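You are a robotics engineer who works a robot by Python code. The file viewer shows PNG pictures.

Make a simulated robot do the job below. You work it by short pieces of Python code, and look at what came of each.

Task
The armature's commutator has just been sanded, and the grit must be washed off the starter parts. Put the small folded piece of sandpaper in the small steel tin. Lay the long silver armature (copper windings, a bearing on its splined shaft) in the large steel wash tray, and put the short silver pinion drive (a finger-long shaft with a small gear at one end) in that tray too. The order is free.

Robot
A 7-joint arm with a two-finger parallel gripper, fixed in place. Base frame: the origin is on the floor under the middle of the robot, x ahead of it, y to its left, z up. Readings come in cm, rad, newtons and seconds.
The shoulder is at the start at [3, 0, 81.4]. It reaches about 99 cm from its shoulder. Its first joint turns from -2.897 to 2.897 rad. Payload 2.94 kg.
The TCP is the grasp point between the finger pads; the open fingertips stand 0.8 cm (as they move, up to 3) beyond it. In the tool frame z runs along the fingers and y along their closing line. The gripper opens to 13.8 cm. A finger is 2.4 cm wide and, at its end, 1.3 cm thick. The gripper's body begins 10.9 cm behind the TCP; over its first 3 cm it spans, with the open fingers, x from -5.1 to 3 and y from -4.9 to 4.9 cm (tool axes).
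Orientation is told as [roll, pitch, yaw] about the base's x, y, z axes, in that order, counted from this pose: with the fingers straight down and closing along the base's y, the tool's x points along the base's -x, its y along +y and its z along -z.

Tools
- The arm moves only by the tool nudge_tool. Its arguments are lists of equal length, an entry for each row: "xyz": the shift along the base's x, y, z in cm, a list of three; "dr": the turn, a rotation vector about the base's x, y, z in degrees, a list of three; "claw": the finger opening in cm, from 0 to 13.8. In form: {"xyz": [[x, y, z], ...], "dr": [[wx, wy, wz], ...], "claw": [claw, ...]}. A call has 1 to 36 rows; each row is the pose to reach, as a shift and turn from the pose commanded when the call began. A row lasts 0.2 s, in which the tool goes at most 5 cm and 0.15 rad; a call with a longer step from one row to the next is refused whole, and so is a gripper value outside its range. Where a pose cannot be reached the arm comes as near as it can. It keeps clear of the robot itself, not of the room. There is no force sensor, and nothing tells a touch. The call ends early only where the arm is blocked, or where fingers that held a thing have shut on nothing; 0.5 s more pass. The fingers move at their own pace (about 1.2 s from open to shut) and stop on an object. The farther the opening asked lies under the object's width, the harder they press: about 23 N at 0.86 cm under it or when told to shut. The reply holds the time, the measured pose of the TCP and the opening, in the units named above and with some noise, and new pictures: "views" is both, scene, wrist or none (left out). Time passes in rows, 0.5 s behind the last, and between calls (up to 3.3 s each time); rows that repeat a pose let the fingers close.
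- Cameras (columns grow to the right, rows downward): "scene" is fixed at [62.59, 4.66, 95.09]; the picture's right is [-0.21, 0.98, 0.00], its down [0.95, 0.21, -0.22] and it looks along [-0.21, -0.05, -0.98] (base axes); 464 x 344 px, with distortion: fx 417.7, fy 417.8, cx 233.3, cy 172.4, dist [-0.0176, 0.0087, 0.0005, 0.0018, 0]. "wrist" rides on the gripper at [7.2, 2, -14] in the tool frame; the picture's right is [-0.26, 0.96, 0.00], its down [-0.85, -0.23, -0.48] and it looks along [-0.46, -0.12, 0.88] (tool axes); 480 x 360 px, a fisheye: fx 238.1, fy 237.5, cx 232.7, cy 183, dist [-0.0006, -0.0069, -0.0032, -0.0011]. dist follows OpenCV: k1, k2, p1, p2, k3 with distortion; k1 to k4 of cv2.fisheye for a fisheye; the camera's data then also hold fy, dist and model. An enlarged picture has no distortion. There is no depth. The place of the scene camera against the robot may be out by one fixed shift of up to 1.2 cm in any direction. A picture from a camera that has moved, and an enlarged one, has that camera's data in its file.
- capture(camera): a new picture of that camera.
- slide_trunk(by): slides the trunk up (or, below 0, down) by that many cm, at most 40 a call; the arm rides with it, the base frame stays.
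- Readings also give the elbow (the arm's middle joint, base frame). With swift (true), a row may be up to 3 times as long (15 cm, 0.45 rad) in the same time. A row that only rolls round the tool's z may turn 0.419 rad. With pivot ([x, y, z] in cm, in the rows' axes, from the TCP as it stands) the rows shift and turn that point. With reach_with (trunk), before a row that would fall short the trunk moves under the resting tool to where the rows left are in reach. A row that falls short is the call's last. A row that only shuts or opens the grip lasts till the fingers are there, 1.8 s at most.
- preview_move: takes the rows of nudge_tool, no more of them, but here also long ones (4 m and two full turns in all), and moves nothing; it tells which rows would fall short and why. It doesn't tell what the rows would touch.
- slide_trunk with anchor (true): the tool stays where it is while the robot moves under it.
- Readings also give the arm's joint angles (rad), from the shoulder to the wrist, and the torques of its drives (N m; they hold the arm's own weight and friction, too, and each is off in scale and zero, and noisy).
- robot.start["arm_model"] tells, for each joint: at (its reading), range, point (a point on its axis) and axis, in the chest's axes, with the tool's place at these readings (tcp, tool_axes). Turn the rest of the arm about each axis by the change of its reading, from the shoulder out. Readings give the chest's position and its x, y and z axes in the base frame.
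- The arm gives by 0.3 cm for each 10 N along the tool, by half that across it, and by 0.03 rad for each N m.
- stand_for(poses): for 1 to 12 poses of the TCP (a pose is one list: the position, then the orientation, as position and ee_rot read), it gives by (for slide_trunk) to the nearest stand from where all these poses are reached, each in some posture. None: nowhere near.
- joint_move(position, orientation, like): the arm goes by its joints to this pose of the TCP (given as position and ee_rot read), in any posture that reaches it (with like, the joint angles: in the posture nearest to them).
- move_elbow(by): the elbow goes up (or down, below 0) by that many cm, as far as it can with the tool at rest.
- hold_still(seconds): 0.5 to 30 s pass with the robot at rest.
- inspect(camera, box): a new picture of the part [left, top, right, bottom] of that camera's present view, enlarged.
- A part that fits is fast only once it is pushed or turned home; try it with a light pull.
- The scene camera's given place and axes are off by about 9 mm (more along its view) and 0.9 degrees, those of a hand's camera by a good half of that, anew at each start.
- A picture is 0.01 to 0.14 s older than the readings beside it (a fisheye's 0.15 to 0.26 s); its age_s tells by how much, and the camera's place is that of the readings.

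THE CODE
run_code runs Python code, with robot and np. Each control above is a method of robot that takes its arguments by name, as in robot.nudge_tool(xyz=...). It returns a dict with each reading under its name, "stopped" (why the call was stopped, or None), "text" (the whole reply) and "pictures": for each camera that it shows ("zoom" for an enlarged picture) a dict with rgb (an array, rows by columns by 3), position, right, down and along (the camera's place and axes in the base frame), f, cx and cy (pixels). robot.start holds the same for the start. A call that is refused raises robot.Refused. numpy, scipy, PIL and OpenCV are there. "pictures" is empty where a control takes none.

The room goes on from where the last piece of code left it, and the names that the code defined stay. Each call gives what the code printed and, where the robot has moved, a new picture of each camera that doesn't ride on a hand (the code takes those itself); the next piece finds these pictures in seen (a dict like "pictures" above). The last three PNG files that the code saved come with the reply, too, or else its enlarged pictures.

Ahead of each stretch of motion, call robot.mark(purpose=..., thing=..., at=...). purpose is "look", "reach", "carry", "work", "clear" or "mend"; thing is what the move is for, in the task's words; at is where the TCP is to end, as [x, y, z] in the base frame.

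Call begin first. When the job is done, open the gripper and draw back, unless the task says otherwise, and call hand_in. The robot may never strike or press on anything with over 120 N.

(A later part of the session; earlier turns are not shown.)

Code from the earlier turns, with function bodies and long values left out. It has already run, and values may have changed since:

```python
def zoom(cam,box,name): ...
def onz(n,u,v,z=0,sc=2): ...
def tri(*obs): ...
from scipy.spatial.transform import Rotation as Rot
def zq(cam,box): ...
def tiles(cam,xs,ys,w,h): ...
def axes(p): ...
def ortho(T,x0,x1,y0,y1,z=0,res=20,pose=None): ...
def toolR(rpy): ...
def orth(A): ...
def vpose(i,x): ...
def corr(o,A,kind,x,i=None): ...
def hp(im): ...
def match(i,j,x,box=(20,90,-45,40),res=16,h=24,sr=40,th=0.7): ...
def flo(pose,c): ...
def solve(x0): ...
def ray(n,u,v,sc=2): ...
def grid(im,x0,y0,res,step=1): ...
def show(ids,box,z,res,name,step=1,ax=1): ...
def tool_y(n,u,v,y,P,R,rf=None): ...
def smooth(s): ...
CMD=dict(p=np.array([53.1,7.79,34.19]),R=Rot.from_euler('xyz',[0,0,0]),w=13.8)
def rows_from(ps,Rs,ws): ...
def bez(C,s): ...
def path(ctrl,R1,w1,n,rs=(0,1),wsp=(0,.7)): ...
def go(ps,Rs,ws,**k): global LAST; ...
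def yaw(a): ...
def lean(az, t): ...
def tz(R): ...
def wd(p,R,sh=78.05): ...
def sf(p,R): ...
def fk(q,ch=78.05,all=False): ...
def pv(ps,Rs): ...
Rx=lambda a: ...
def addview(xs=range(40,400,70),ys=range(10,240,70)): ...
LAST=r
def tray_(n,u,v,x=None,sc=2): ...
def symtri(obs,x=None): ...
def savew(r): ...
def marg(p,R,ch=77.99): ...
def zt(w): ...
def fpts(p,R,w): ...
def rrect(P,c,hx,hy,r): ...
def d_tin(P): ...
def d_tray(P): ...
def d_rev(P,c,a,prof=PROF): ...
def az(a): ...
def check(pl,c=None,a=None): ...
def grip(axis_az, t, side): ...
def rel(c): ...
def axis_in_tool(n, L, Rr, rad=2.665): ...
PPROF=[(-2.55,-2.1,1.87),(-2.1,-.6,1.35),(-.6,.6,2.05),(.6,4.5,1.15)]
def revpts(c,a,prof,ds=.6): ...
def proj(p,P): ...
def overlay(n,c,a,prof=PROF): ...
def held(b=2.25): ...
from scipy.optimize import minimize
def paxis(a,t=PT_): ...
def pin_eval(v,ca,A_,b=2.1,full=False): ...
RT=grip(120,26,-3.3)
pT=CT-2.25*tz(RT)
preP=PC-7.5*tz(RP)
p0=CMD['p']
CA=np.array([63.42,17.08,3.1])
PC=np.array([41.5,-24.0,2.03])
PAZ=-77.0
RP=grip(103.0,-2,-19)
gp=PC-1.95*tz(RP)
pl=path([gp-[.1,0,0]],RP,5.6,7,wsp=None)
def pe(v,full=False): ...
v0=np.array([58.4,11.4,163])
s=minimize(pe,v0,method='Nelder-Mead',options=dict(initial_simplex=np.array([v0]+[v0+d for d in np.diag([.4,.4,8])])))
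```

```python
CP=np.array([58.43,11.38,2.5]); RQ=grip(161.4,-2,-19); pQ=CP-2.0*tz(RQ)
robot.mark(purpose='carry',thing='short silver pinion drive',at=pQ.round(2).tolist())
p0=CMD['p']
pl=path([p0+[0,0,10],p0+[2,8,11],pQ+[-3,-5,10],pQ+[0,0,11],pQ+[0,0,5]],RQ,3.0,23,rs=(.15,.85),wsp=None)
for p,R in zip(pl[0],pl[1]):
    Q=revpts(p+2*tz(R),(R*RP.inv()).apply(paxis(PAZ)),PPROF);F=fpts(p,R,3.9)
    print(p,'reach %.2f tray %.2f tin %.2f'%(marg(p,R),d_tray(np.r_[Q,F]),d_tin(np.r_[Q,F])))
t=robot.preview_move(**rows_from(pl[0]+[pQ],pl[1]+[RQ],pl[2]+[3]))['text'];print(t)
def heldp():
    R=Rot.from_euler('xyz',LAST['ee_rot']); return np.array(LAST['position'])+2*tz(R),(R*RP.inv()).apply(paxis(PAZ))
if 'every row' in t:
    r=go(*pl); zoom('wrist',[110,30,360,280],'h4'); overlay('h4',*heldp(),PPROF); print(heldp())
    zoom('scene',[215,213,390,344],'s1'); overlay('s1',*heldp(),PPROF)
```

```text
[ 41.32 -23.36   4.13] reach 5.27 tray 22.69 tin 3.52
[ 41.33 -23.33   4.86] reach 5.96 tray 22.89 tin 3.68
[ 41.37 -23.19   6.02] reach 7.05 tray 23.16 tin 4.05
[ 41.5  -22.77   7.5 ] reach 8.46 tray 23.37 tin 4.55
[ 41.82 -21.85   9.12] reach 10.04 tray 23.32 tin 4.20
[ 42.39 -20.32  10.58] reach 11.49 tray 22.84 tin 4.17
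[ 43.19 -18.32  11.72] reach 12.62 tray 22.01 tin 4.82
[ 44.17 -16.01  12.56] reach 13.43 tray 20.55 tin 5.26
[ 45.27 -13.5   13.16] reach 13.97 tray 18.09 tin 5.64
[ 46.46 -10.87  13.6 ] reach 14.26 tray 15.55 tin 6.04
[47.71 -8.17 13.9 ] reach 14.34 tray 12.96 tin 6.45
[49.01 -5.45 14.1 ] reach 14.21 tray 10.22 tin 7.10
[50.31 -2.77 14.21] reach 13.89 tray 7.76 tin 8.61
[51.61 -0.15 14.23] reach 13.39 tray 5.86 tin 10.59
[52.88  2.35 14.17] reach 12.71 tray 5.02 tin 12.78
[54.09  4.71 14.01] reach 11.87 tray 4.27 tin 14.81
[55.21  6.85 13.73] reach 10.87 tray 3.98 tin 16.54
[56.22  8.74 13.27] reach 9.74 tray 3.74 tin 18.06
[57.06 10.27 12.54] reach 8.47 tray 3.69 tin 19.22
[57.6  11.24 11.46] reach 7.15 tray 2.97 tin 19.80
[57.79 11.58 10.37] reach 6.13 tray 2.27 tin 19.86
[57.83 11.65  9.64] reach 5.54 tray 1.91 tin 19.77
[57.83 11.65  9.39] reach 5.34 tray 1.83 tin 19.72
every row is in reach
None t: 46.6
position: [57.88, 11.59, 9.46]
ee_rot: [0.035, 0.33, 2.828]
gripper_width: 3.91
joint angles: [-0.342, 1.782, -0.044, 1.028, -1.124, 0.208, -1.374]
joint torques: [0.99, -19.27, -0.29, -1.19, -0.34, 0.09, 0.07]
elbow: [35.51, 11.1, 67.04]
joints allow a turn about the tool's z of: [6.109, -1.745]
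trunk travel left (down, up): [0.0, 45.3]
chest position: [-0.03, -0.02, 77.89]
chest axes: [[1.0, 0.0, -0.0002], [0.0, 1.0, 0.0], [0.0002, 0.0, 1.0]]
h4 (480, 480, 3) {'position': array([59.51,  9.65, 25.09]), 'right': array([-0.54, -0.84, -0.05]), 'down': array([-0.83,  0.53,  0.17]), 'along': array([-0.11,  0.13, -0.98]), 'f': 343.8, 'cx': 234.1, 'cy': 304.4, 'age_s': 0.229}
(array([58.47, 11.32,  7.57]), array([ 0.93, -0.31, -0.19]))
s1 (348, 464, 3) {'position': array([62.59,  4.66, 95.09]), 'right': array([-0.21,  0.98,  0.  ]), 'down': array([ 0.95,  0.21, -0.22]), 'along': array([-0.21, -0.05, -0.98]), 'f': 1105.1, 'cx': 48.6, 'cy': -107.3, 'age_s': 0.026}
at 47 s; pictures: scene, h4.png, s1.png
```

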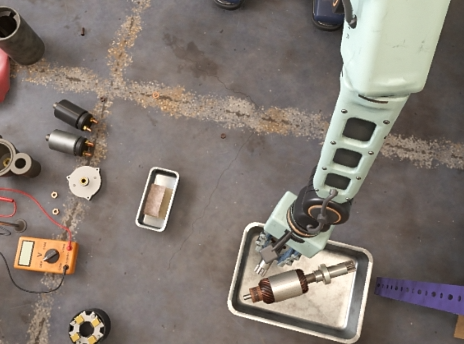

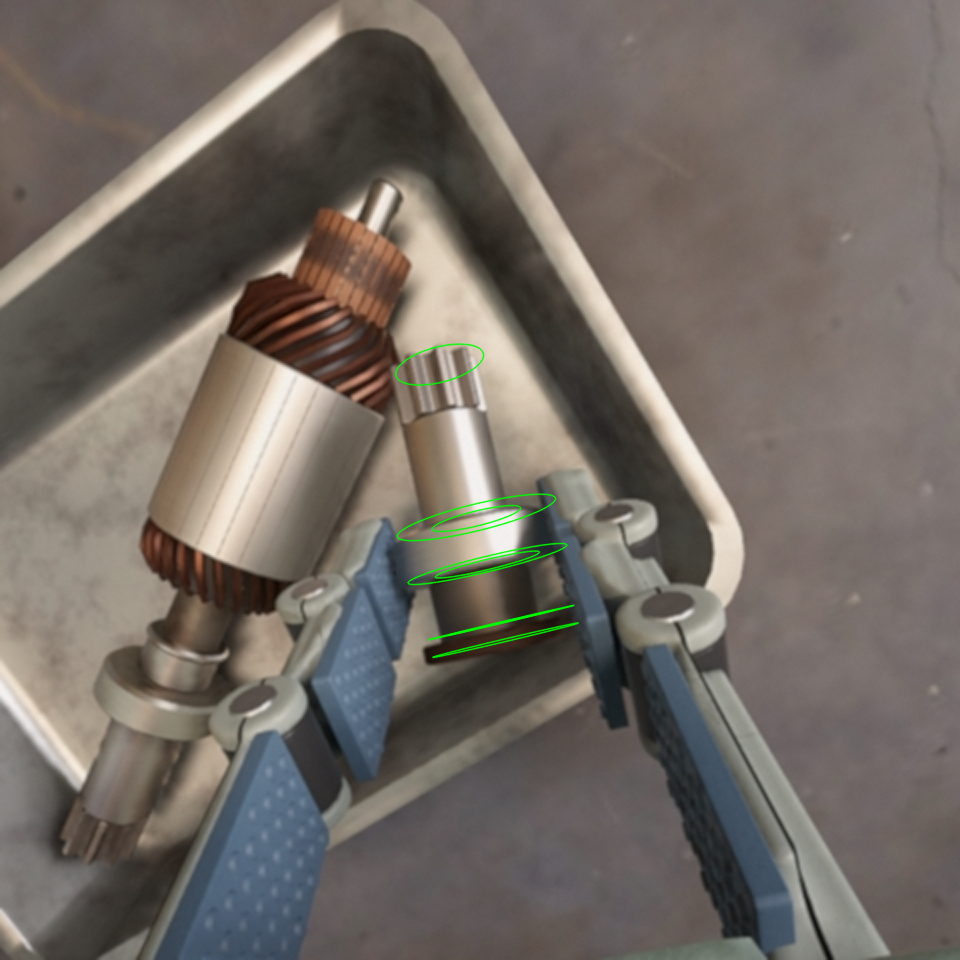

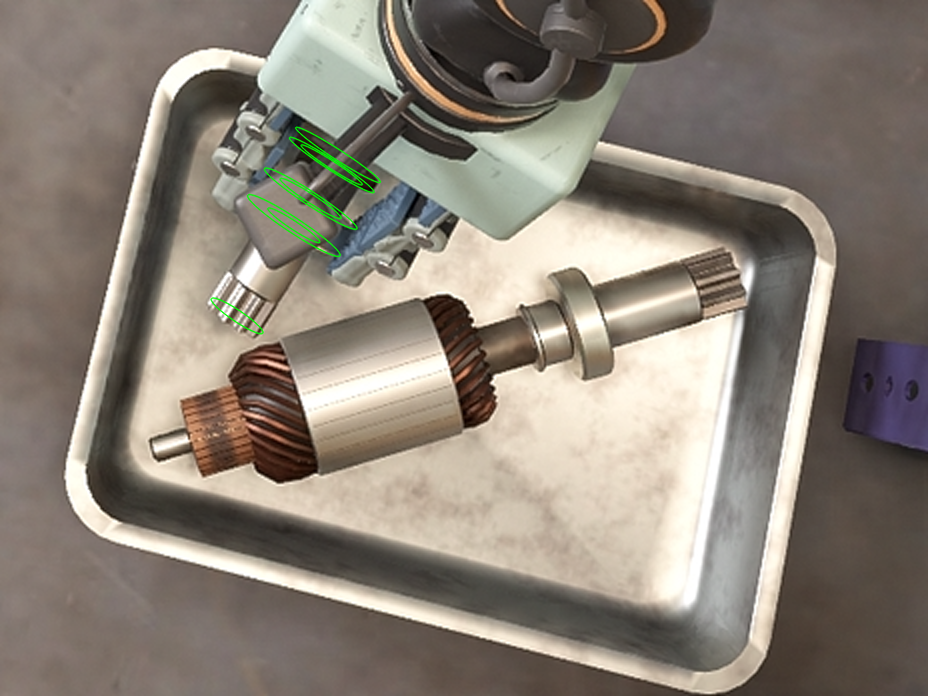

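```python
pl=path([pQ+[0,0,-.1]],RQ,3.0,8,wsp=None)
for p,R in zip(pl[0],pl[1]):
    Q=np.r_[revpts(p+2*tz(R),(R*RP.inv()).apply(paxis(PAZ)),PPROF),fpts(p,R,3.9)]
    print(p,'reach %.2f tray %.2f arm %.2f'%(marg(p,R),d_tray(Q),d_rev(Q,CA,az(119.7))))
r=go(*pl); zoom('wrist',[110,30,360,280],'h4'); print(heldp())
```

```text
[57.83 11.65  9.17] reach 5.17 tray 1.78 arm 1.84
[57.83 11.65  8.59] reach 4.72 tray 1.64 arm 1.51
[57.83 11.65  7.78] reach 4.08 tray 1.49 arm 1.14
[57.83 11.65  6.84] reach 3.33 tray 1.32 arm 0.85
[57.83 11.65  5.9 ] reach 2.58 tray 1.16 arm 0.72
[57.83 11.65  5.09] reach 1.91 tray 1.01 arm 0.74
[57.83 11.65  4.51] reach 1.43 tray 0.91 arm 0.86
[57.83 11.65  4.29] reach 1.25 tray 0.87 arm 0.93
None t: 48.5
position: [57.88, 11.69, 4.4]
ee_rot: [0.035, 0.33, 2.83]
gripper_width: 3.91
joint angles: [-0.271, 1.979, 0.087, 0.742, -1.098, 0.312, -1.559]
joint torques: [1.95, -18.31, 0.35, -2.03, -0.23, 0.09, 0.07]
elbow: [33.19, 8.69, 60.65]
joints allow a turn about the tool's z of: [5.76, -1.396]
trunk travel left (down, up): [0.0, 45.3]
chest position: [-0.03, -0.02, 77.89]
chest axes: [[1.0, 0.0, -0.0002], [0.0, 1.0, 0.0], [0.0002, 0.0, 1.0]]
h4 (480, 480, 3) {'position': array([59.54,  9.55, 19.94]), 'right': array([-0.54, -0.84, -0.05]), 'down': array([-0.83,  0.53,  0.17]), 'along': array([-0.11,  0.14, -0.98]), 'f': 343.8, 'cx': 234.1, 'cy': 304.4, 'age_s': 0.228}
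(array([58.48, 11.42,  2.51]), array([ 0.93, -0.31, -0.19]))
at 49 s; pictures: scene, h4.png
```

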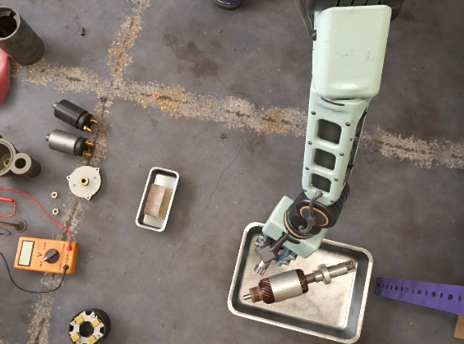

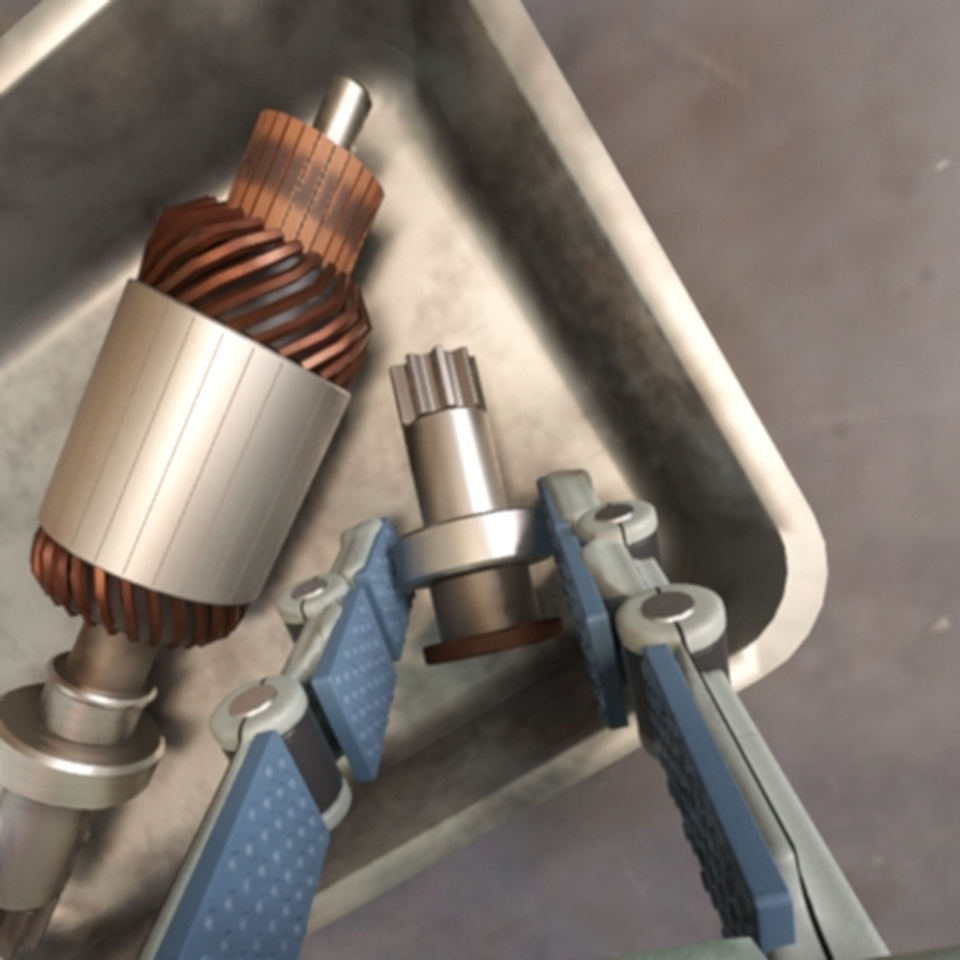

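```python
end=[48,10,24]
robot.mark(purpose='clear',thing='short silver pinion drive',at=end)
r=go([CMD['p']],[RQ],[4.8])
p0=CMD['p']
pl=path([p0+[-.8,.4,8],p0+[-2,.5,16],end],RQ,13.8,13,wsp=(.45,1))
for p,R,w in zip(*pl): print(p,round(w,1),'tray %.2f'%d_tray(fpts(p,R,w)))
t=robot.preview_move(**rows_from(*pl))['text'];print(t)
if 'every row' in t:
    r=go(*pl)
    zoom('scene',[215,213,390,344],'s1'); zoom('scene',[128,158,228,238],'s2'); savew(robot.capture(camera='wrist'))
```

```text
None t: 49.1
position: [57.89, 11.68, 4.4]
ee_rot: [0.035, 0.328, 2.827]
gripper_width: 4.74
joint angles: [-0.271, 1.981, 0.089, 0.742, -1.098, 0.312, -1.559]
joint torques: [1.44, -18.48, 0.67, -1.79, -0.37, -0.06, 0.17]
elbow: [33.19, 8.69, 60.65]
joints allow a turn about the tool's z of: [5.76, -1.396]
trunk travel left (down, up): [0.0, 45.3]
chest position: [-0.04, -0.02, 77.89]
chest axes: [[1.0, 0.0, 0.0], [0.0, 1.0, 0.0], [0.0, 0.0, 1.0]]
[57.79 11.67  4.68] 4.8 tray 1.00
[57.68 11.72  5.77] 4.8 tray 1.14
[57.48 11.79  7.43] 4.8 tray 1.62
[57.18 11.85  9.52] 4.8 tray 2.11
[56.72 11.88 11.91] 4.8 tray 3.39
[56.03 11.84 14.44] 5.0 tray 5.62
[55.04 11.7  16.94] 6.2 tray 8.12
[53.73 11.45 19.2 ] 7.5 tray 10.31
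[52.2  11.1  21.05] 8.8 tray 12.27
[50.64 10.7  22.42] 10.0 tray 13.90
[49.28 10.35 23.32] 11.3 tray 15.25
[48.34 10.09 23.83] 12.5 tray 16.30
[48. 10. 24.] 13.8 tray 17.06
every row is in reach
None t: 52.2
position: [48.11, 9.91, 24.07]
ee_rot: [0.037, 0.335, 2.829]
gripper_width: 13.78
joint angles: [-0.908, 1.456, -0.574, 1.84, -0.82, -0.339, -1.155]
joint torques: [1.76, -15.91, -3.44, 1.47, -0.08, 0.23, 0.12]
elbow: [26.65, 27.2, 79.39]
joints allow a turn about the tool's z of: [6.283, -2.618]
trunk travel left (down, up): [0.0, 45.3]
chest position: [-0.04, -0.02, 77.89]
chest axes: [[1.0, 0.0, 0.0], [0.0, 1.0, 0.0], [0.0, 0.0, 1.0]]
s1 (348, 464, 3) {'position': array([62.59,  4.66, 95.09]), 'right': array([-0.21,  0.98,  0.  ]), 'down': array([ 0.95,  0.21, -0.22]), 'along': array([-0.21, -0.05, -0.98]), 'f': 1105.1, 'cx': 48.6, 'cy': -107.3, 'age_s': 0.04}
s2 (348, 464, 3) {'position': array([62.59,  4.66, 95.09]), 'right': array([-0.21,  0.98,  0.  ]), 'down': array([ 0.95,  0.21, -0.22]), 'along': array([-0.21, -0.05, -0.98]), 'f': 1815.2, 'cx': 472.8, 'cy': 62.5, 'age_s': 0.04}
at 52 s; pictures: scene, s1.png, s2.png, w.png
```

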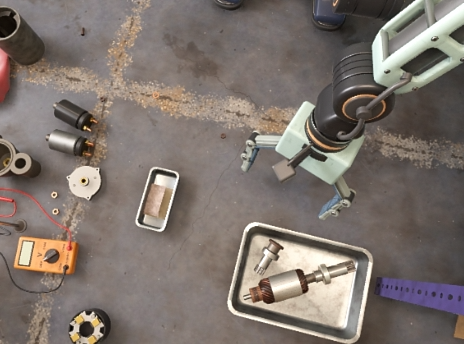

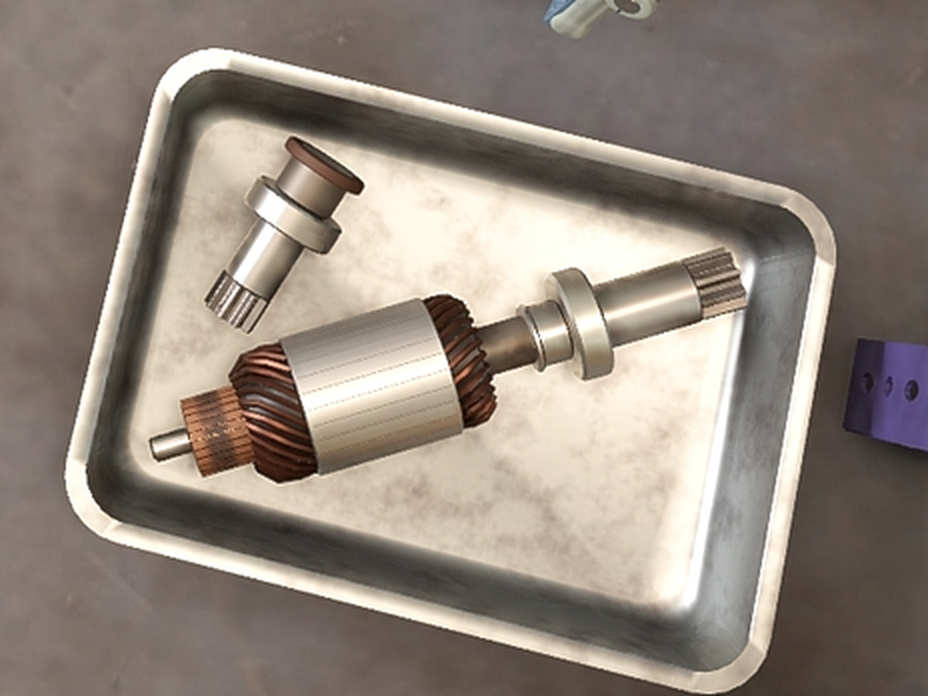

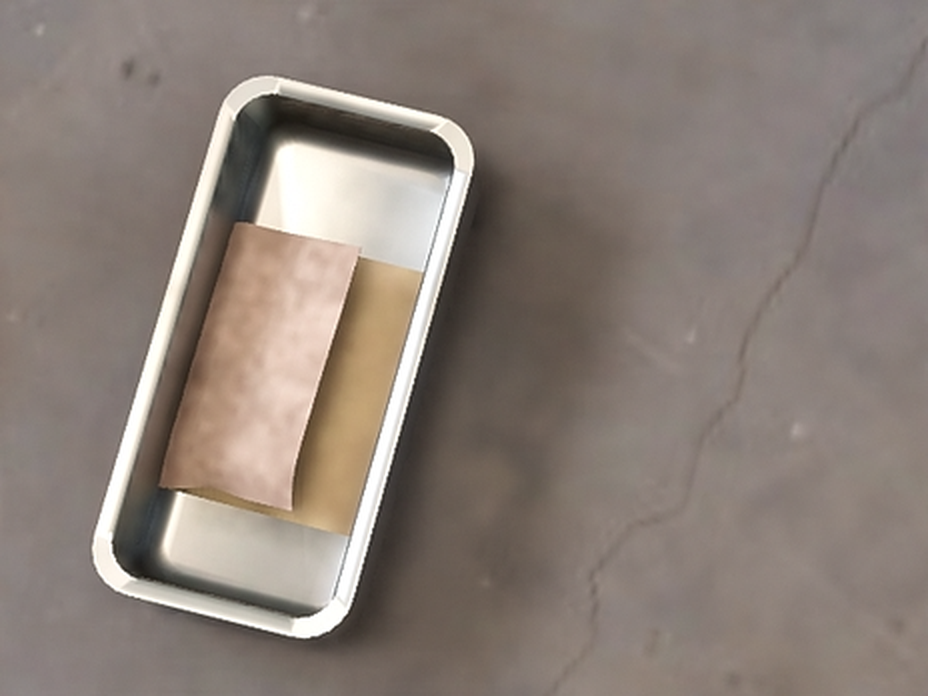

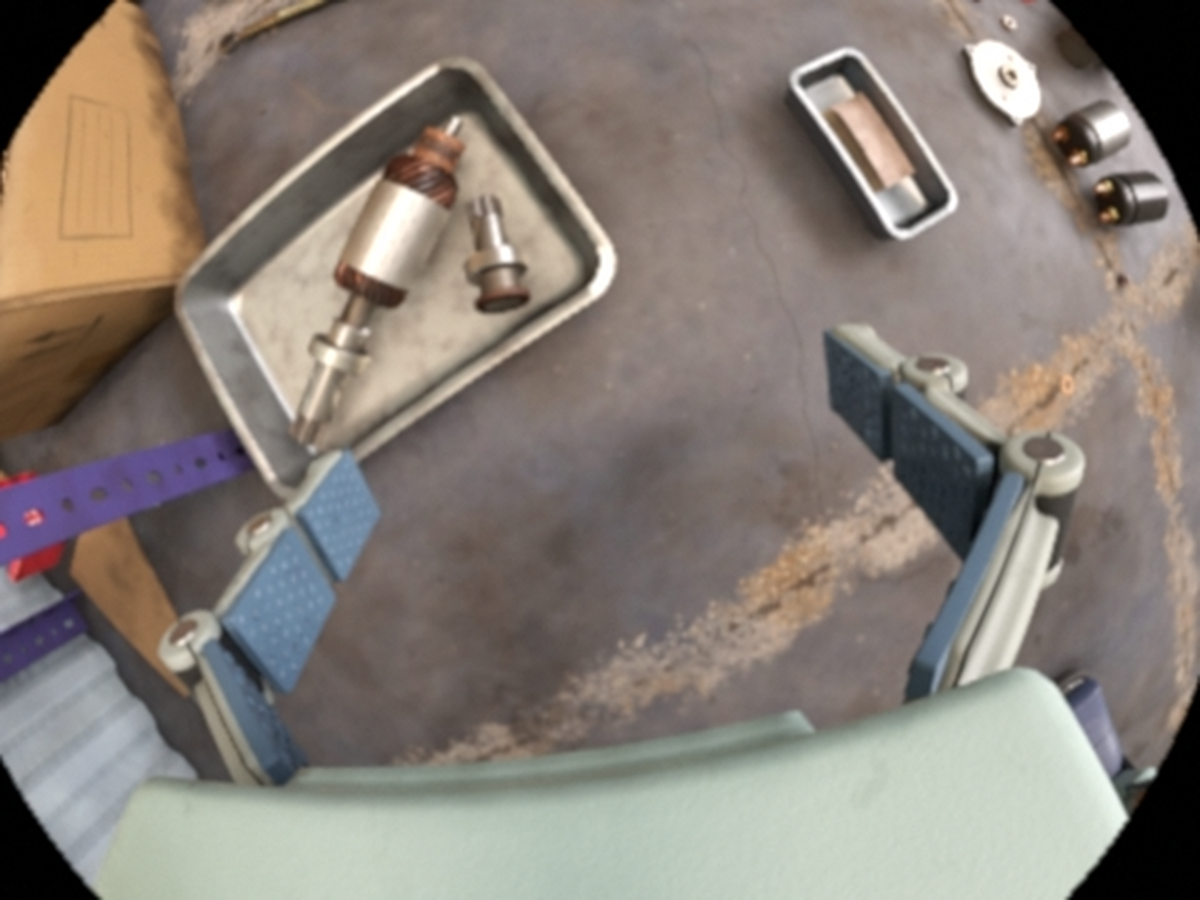

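Request:
hand_in()

```text
Handed in.
```

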